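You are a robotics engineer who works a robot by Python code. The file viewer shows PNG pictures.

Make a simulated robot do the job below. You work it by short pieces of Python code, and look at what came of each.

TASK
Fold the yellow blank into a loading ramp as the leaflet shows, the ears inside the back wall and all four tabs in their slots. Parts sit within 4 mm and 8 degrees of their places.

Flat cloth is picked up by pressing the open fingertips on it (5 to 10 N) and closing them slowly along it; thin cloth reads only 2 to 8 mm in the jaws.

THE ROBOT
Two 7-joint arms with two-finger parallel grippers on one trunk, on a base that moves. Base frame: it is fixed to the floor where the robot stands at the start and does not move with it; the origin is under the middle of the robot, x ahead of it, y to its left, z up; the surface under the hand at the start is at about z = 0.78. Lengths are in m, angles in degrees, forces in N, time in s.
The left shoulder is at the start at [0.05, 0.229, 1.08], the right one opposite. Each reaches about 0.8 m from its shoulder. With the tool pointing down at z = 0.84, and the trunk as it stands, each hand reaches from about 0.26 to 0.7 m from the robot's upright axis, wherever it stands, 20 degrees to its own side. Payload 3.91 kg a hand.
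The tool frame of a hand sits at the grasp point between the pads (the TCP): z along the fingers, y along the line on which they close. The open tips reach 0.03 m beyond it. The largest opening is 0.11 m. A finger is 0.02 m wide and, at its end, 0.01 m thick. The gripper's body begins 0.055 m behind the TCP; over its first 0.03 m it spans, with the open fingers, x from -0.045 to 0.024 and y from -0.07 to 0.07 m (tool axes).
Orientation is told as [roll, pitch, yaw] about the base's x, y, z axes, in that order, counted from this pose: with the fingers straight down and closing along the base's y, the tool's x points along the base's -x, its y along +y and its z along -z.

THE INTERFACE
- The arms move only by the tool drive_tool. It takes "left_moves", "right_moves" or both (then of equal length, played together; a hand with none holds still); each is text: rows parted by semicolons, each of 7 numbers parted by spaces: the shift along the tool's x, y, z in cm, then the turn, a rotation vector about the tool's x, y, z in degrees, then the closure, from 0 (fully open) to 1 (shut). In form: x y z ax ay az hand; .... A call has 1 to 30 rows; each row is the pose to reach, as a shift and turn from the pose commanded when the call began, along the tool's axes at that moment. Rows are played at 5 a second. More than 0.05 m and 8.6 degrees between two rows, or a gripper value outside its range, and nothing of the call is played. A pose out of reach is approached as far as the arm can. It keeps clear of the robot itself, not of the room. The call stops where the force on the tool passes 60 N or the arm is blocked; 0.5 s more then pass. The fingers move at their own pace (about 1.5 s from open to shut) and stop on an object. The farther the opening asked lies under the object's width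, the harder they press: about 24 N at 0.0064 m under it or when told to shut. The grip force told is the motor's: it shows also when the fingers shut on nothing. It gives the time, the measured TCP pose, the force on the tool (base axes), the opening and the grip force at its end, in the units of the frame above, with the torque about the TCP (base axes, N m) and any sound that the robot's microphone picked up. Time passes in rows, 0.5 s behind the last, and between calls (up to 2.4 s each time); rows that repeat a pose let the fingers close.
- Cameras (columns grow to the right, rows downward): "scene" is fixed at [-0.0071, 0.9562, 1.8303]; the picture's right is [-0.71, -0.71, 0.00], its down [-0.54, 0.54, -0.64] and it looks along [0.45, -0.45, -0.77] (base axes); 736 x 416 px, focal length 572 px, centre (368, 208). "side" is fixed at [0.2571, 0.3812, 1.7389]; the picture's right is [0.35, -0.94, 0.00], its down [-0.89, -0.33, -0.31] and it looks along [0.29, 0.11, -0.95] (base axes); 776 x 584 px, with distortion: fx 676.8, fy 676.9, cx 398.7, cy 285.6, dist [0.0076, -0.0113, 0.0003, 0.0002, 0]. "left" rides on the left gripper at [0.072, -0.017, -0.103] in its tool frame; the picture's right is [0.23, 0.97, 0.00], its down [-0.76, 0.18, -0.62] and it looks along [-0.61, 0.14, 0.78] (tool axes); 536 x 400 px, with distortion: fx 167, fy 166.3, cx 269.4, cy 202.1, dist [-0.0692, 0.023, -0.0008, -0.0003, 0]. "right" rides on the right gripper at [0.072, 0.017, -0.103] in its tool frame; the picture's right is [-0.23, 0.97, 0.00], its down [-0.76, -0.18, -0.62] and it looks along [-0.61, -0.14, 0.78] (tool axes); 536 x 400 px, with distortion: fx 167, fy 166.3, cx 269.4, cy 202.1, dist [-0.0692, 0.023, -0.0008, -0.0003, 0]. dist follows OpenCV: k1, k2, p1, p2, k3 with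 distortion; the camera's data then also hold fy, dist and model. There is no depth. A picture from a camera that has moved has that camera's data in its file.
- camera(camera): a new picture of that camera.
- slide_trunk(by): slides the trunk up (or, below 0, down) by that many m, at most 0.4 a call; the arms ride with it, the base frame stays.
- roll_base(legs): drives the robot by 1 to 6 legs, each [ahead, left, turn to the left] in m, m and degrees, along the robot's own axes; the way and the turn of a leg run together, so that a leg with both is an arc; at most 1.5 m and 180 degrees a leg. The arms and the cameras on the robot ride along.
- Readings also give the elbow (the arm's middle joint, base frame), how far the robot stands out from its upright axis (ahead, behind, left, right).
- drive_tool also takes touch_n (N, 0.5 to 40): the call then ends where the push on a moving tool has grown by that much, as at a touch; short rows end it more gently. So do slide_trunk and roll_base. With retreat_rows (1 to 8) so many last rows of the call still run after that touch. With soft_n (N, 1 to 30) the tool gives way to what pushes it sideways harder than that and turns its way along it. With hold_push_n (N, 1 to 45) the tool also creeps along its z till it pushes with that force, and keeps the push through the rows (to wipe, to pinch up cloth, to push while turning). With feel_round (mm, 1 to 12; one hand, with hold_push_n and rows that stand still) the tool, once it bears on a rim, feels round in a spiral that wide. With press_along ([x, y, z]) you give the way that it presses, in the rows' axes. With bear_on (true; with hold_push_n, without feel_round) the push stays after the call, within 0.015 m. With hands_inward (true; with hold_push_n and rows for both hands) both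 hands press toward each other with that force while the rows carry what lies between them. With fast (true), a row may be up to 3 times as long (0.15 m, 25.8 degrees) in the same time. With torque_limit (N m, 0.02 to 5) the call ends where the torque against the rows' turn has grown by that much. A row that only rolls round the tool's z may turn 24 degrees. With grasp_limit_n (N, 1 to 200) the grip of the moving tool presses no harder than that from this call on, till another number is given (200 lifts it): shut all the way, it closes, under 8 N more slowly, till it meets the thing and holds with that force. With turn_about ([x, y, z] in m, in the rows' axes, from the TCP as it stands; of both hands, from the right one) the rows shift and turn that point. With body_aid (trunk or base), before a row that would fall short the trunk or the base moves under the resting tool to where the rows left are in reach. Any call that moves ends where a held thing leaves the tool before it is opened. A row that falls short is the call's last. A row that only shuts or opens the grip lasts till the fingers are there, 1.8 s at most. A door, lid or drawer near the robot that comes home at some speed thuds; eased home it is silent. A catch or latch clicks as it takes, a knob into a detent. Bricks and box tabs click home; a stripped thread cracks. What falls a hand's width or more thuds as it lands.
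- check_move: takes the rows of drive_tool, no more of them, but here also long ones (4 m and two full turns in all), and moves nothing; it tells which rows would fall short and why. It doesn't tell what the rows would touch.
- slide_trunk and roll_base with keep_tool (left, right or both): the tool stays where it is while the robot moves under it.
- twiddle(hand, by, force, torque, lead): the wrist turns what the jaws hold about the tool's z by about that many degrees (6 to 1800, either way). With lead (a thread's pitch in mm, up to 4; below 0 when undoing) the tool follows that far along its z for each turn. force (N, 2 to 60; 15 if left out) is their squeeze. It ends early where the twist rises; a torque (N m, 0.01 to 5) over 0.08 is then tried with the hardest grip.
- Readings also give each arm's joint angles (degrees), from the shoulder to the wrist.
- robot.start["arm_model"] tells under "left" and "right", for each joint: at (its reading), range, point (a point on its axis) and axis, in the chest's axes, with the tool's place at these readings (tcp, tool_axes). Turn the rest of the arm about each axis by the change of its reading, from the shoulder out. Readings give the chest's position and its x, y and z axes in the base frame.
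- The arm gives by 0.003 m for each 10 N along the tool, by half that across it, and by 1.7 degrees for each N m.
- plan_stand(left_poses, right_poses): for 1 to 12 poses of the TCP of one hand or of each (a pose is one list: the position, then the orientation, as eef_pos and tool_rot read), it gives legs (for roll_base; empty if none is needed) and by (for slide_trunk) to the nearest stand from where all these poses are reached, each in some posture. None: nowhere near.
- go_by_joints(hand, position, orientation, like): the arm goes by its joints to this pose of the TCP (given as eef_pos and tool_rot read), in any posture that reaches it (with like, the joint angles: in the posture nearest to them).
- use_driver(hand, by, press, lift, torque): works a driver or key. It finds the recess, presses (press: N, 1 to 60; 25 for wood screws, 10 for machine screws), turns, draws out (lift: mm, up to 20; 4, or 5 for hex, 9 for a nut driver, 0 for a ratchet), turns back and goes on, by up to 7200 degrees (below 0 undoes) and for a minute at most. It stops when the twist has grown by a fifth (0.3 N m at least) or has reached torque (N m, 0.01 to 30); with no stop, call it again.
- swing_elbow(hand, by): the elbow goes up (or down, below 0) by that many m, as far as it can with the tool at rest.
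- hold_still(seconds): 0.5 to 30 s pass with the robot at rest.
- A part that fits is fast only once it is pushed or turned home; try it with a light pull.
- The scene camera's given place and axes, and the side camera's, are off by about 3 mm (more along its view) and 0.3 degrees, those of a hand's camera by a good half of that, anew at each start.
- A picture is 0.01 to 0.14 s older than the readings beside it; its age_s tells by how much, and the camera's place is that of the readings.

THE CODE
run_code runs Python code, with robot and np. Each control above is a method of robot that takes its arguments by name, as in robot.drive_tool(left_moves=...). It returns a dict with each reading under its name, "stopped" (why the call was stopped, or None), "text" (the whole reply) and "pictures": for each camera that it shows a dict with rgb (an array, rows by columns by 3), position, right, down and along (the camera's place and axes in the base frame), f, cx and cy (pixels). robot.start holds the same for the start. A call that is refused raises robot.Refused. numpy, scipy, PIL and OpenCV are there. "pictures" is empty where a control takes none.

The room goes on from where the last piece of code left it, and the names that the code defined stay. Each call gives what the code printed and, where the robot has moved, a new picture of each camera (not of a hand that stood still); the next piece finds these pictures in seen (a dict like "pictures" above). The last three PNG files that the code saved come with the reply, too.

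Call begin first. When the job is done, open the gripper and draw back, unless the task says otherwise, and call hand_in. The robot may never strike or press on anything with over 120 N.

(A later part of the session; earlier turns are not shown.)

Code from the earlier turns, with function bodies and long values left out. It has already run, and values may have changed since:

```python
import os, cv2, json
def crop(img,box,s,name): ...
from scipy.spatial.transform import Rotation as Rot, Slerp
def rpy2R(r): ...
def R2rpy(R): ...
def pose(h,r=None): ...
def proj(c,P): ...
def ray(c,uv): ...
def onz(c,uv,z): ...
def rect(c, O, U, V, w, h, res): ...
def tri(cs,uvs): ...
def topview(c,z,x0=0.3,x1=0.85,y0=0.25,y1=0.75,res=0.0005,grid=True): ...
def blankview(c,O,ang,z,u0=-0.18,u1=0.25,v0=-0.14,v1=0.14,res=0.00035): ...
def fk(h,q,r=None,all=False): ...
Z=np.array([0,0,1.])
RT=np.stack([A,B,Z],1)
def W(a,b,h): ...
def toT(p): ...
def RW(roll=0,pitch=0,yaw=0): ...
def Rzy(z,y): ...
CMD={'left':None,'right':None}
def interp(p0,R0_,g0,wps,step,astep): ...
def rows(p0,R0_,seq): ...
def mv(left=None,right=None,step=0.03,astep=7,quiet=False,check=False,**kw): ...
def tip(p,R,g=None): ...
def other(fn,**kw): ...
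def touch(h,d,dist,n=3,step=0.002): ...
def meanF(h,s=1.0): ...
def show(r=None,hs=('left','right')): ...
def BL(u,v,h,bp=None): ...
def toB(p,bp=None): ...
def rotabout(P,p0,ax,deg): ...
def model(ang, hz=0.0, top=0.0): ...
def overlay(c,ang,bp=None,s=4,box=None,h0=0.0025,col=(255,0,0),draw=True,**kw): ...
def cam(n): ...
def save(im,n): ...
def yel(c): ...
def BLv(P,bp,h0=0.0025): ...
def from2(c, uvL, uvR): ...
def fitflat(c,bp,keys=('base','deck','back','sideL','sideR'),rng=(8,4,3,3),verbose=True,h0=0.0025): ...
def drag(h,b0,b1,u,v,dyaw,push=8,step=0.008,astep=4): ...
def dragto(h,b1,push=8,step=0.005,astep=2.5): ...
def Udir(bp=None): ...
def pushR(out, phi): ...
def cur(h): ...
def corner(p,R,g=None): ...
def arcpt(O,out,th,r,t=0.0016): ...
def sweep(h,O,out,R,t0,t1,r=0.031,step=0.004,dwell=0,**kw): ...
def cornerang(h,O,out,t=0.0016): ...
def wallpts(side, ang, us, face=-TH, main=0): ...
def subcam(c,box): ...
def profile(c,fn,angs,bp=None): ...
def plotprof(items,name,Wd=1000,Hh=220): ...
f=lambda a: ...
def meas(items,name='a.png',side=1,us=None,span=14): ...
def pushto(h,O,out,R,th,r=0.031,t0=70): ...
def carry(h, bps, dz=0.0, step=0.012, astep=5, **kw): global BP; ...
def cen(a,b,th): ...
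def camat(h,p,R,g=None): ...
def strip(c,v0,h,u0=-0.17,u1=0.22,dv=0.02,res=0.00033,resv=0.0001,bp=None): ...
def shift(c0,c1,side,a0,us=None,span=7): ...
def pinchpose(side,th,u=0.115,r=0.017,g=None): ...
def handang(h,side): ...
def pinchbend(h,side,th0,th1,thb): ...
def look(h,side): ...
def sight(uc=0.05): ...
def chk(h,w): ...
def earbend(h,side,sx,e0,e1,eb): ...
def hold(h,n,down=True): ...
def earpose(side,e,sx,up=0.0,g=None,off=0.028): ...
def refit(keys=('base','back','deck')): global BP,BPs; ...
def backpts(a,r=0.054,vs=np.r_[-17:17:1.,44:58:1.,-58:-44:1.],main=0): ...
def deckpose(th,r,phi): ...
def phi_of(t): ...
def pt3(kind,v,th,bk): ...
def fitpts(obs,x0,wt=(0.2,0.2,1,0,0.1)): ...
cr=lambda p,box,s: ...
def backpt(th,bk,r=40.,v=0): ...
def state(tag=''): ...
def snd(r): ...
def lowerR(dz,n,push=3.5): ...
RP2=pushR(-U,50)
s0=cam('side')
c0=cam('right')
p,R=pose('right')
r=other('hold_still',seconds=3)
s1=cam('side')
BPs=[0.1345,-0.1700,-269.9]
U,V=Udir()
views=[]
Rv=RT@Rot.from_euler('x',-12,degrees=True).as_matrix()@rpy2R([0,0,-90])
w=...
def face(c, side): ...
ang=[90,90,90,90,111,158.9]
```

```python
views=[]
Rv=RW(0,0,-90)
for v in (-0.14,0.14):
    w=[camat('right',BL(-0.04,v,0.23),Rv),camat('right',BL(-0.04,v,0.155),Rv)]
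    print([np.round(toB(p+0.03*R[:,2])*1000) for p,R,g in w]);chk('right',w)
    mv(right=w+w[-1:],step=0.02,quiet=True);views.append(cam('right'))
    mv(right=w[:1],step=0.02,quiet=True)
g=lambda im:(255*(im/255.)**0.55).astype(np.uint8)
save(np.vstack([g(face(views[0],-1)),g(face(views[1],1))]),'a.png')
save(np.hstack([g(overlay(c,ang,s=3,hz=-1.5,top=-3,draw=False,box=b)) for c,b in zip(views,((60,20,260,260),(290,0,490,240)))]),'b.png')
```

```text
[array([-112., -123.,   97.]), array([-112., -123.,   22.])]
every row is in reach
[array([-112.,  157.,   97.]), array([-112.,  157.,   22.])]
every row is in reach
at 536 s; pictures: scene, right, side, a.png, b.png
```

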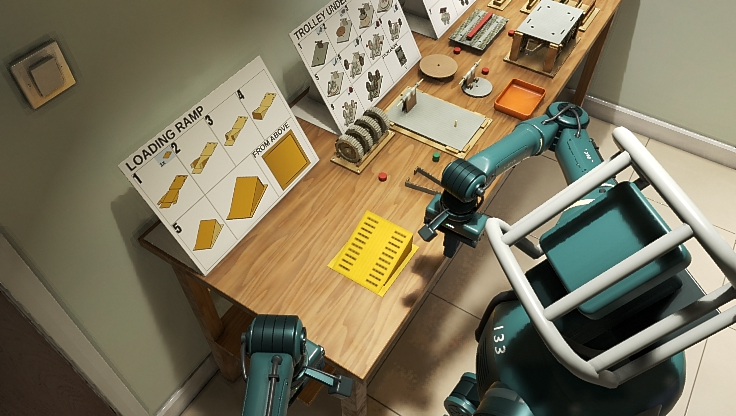

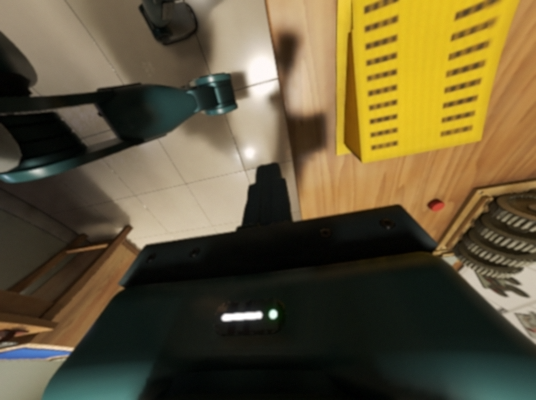

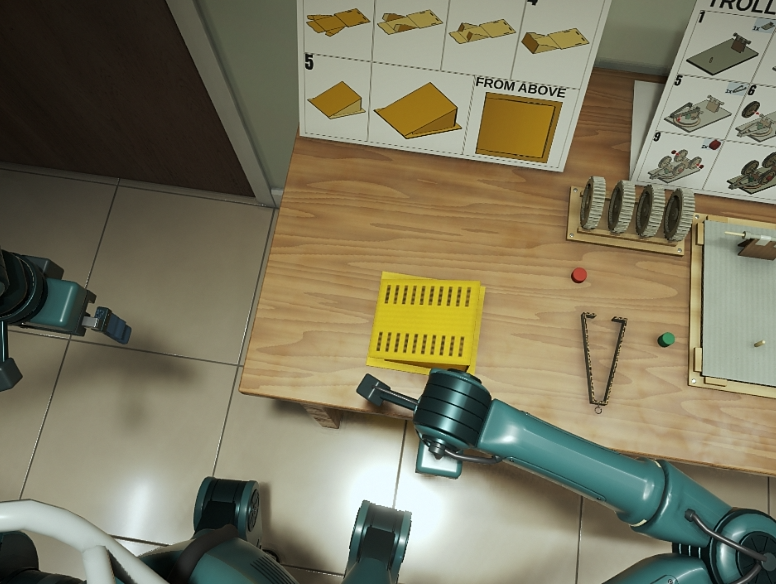

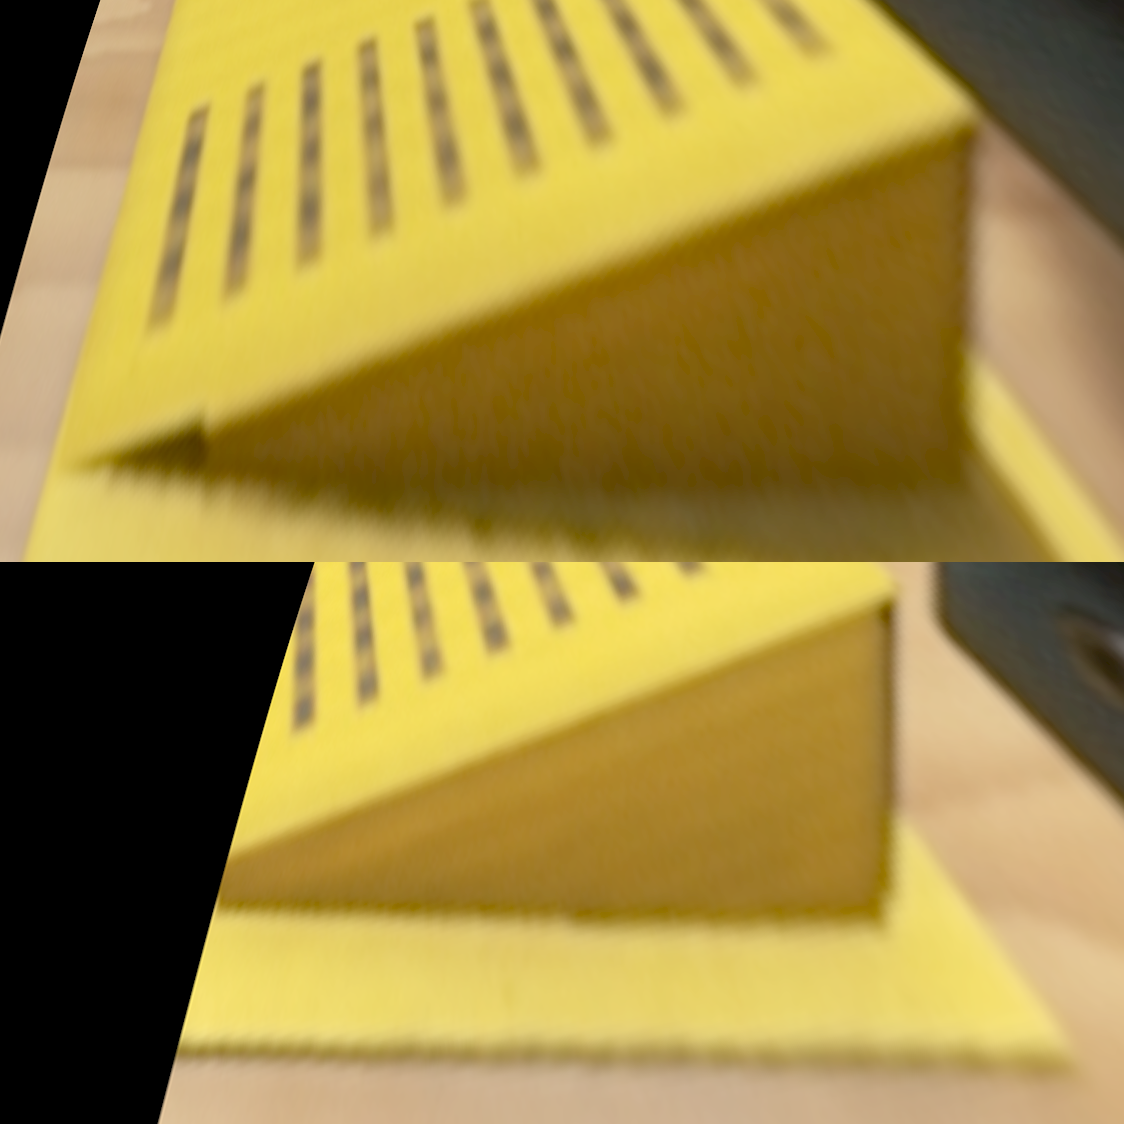

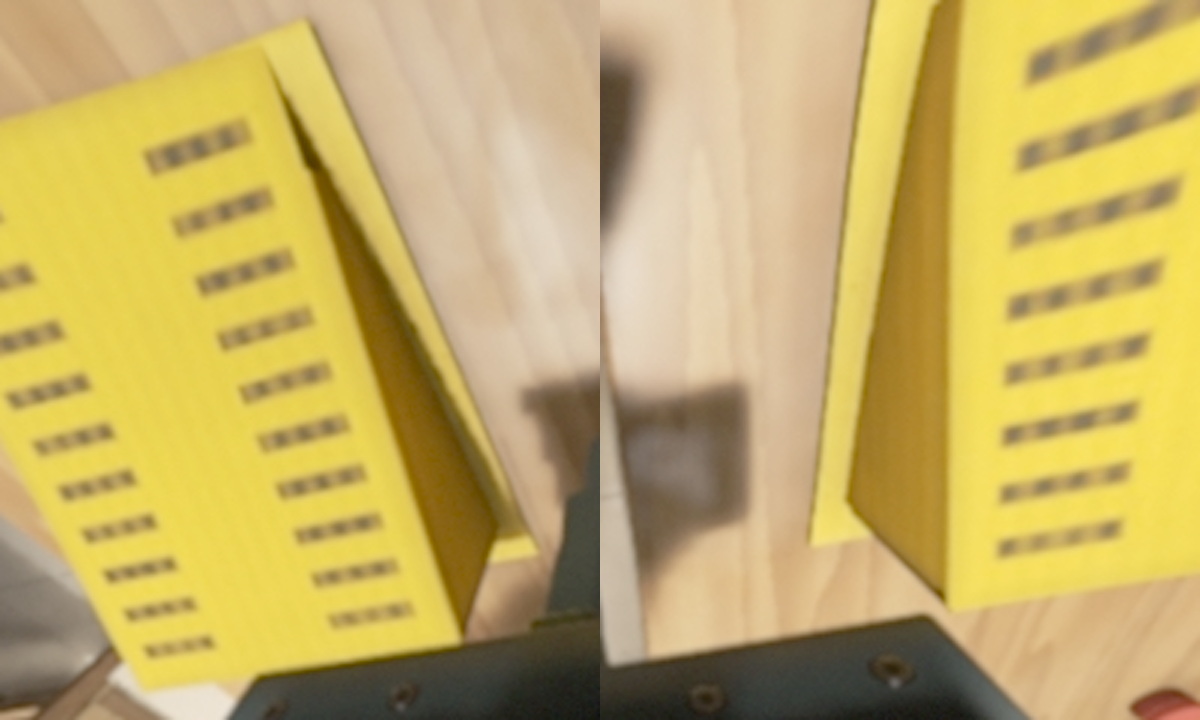

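```python
mv(right=[tip(W(-0.02,-0.38,0.20),RW(0,0,-45),0.0),tip(W(-0.03,-0.42,0.22),RW(0,0,0),0.0)],step=0.02)
r=other('hold_still',seconds=15);print(snd(r));show()
s2=cam('side');sc=cam('scene')
save(np.hstack([cv2.resize(s['rgb'][260:390,350:500],None,fx=4.5,fy=4.5,interpolation=cv2.INTER_CUBIC) for s in(s1,s2)]),'a.png')
save(np.hstack([overlay(s2,ang,s=4,hz=-1.5,top=-3,box=(350,260,500,390)),cv2.resize(sc['rgb'][195:312,315:432],(520,520),interpolation=cv2.INTER_CUBIC)]),'b.png')
```

```text
right tipT [ -28.9 -418.9  221.5] rpyT [0.2 0.2 0.1] F_T [-0.3 -0.4  0.8] w 0.1099 gf 0.1 q [83, 82, -53, 128, -71, 114, -130]
[]
left tipT [ 22.6 161.1 182.9] rpyT [ 0.2 -0.2  0. ] F_T [-0.4 -0.2  0.1] w 0.1101 gf 0.1 q [136, 60, -123, 126, 112, -84, 59]
right tipT [ -28.9 -418.9  221.6] rpyT [ 0.1  0.1 -0.1] F_T [-0.7  0.7  0.5] w 0.1099 gf 0.1 q [83, 81, -53, 128, -71, 114, -130]
at 555 s; pictures: scene, right, side, a.png, b.png
```

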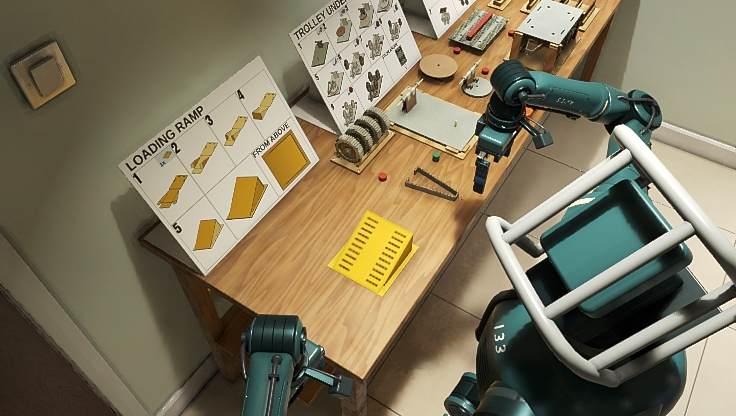

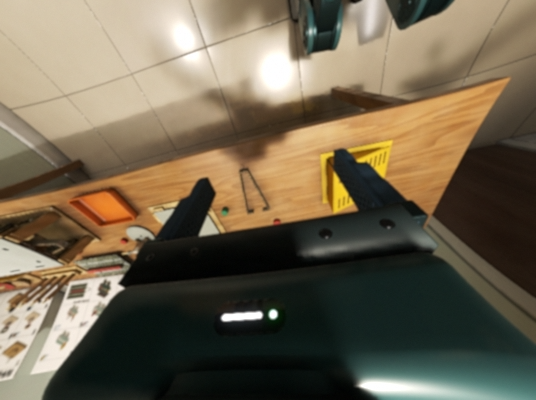

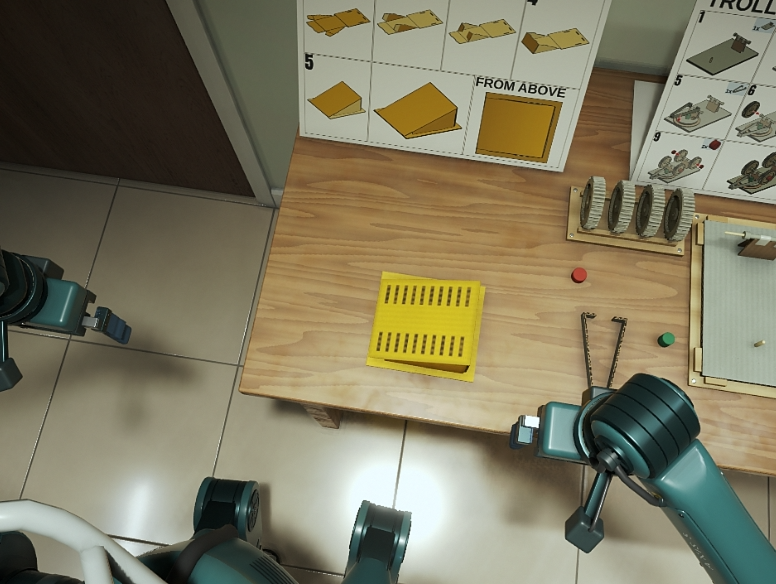

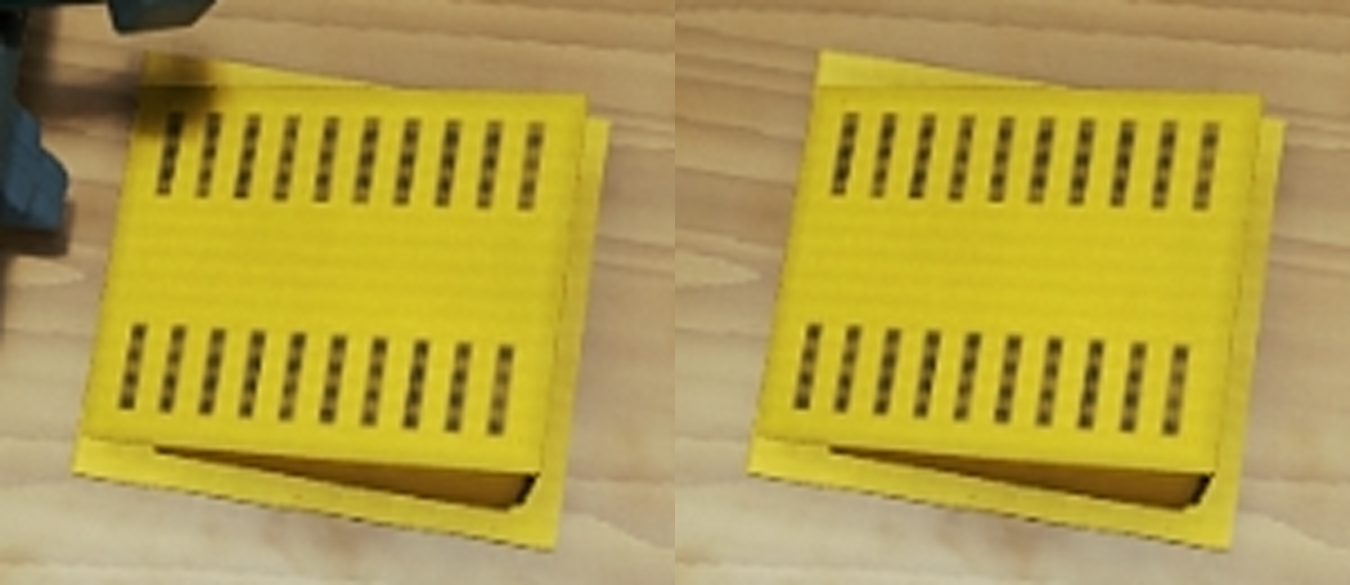

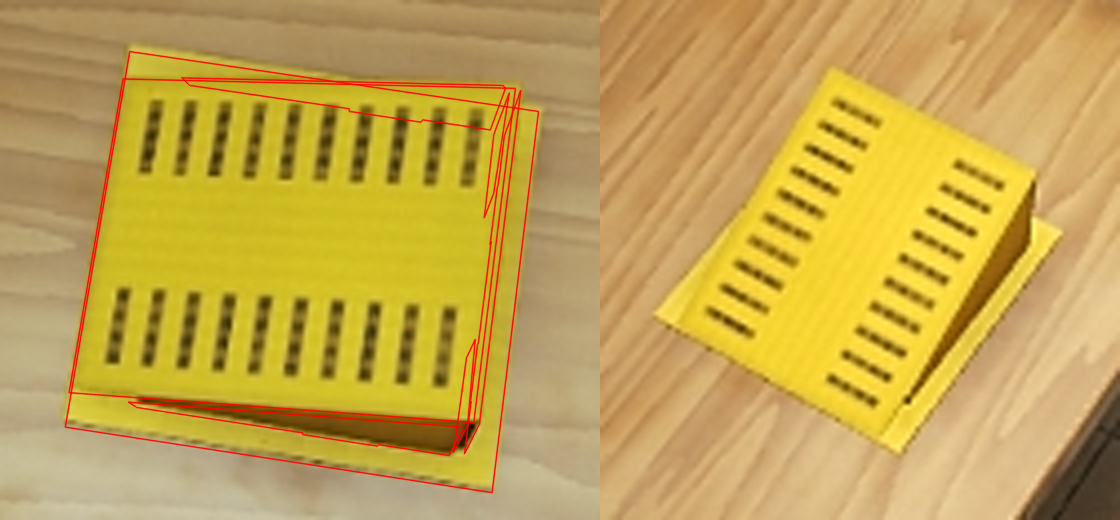

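Request:
hand_in()

```text
Handed in.
```

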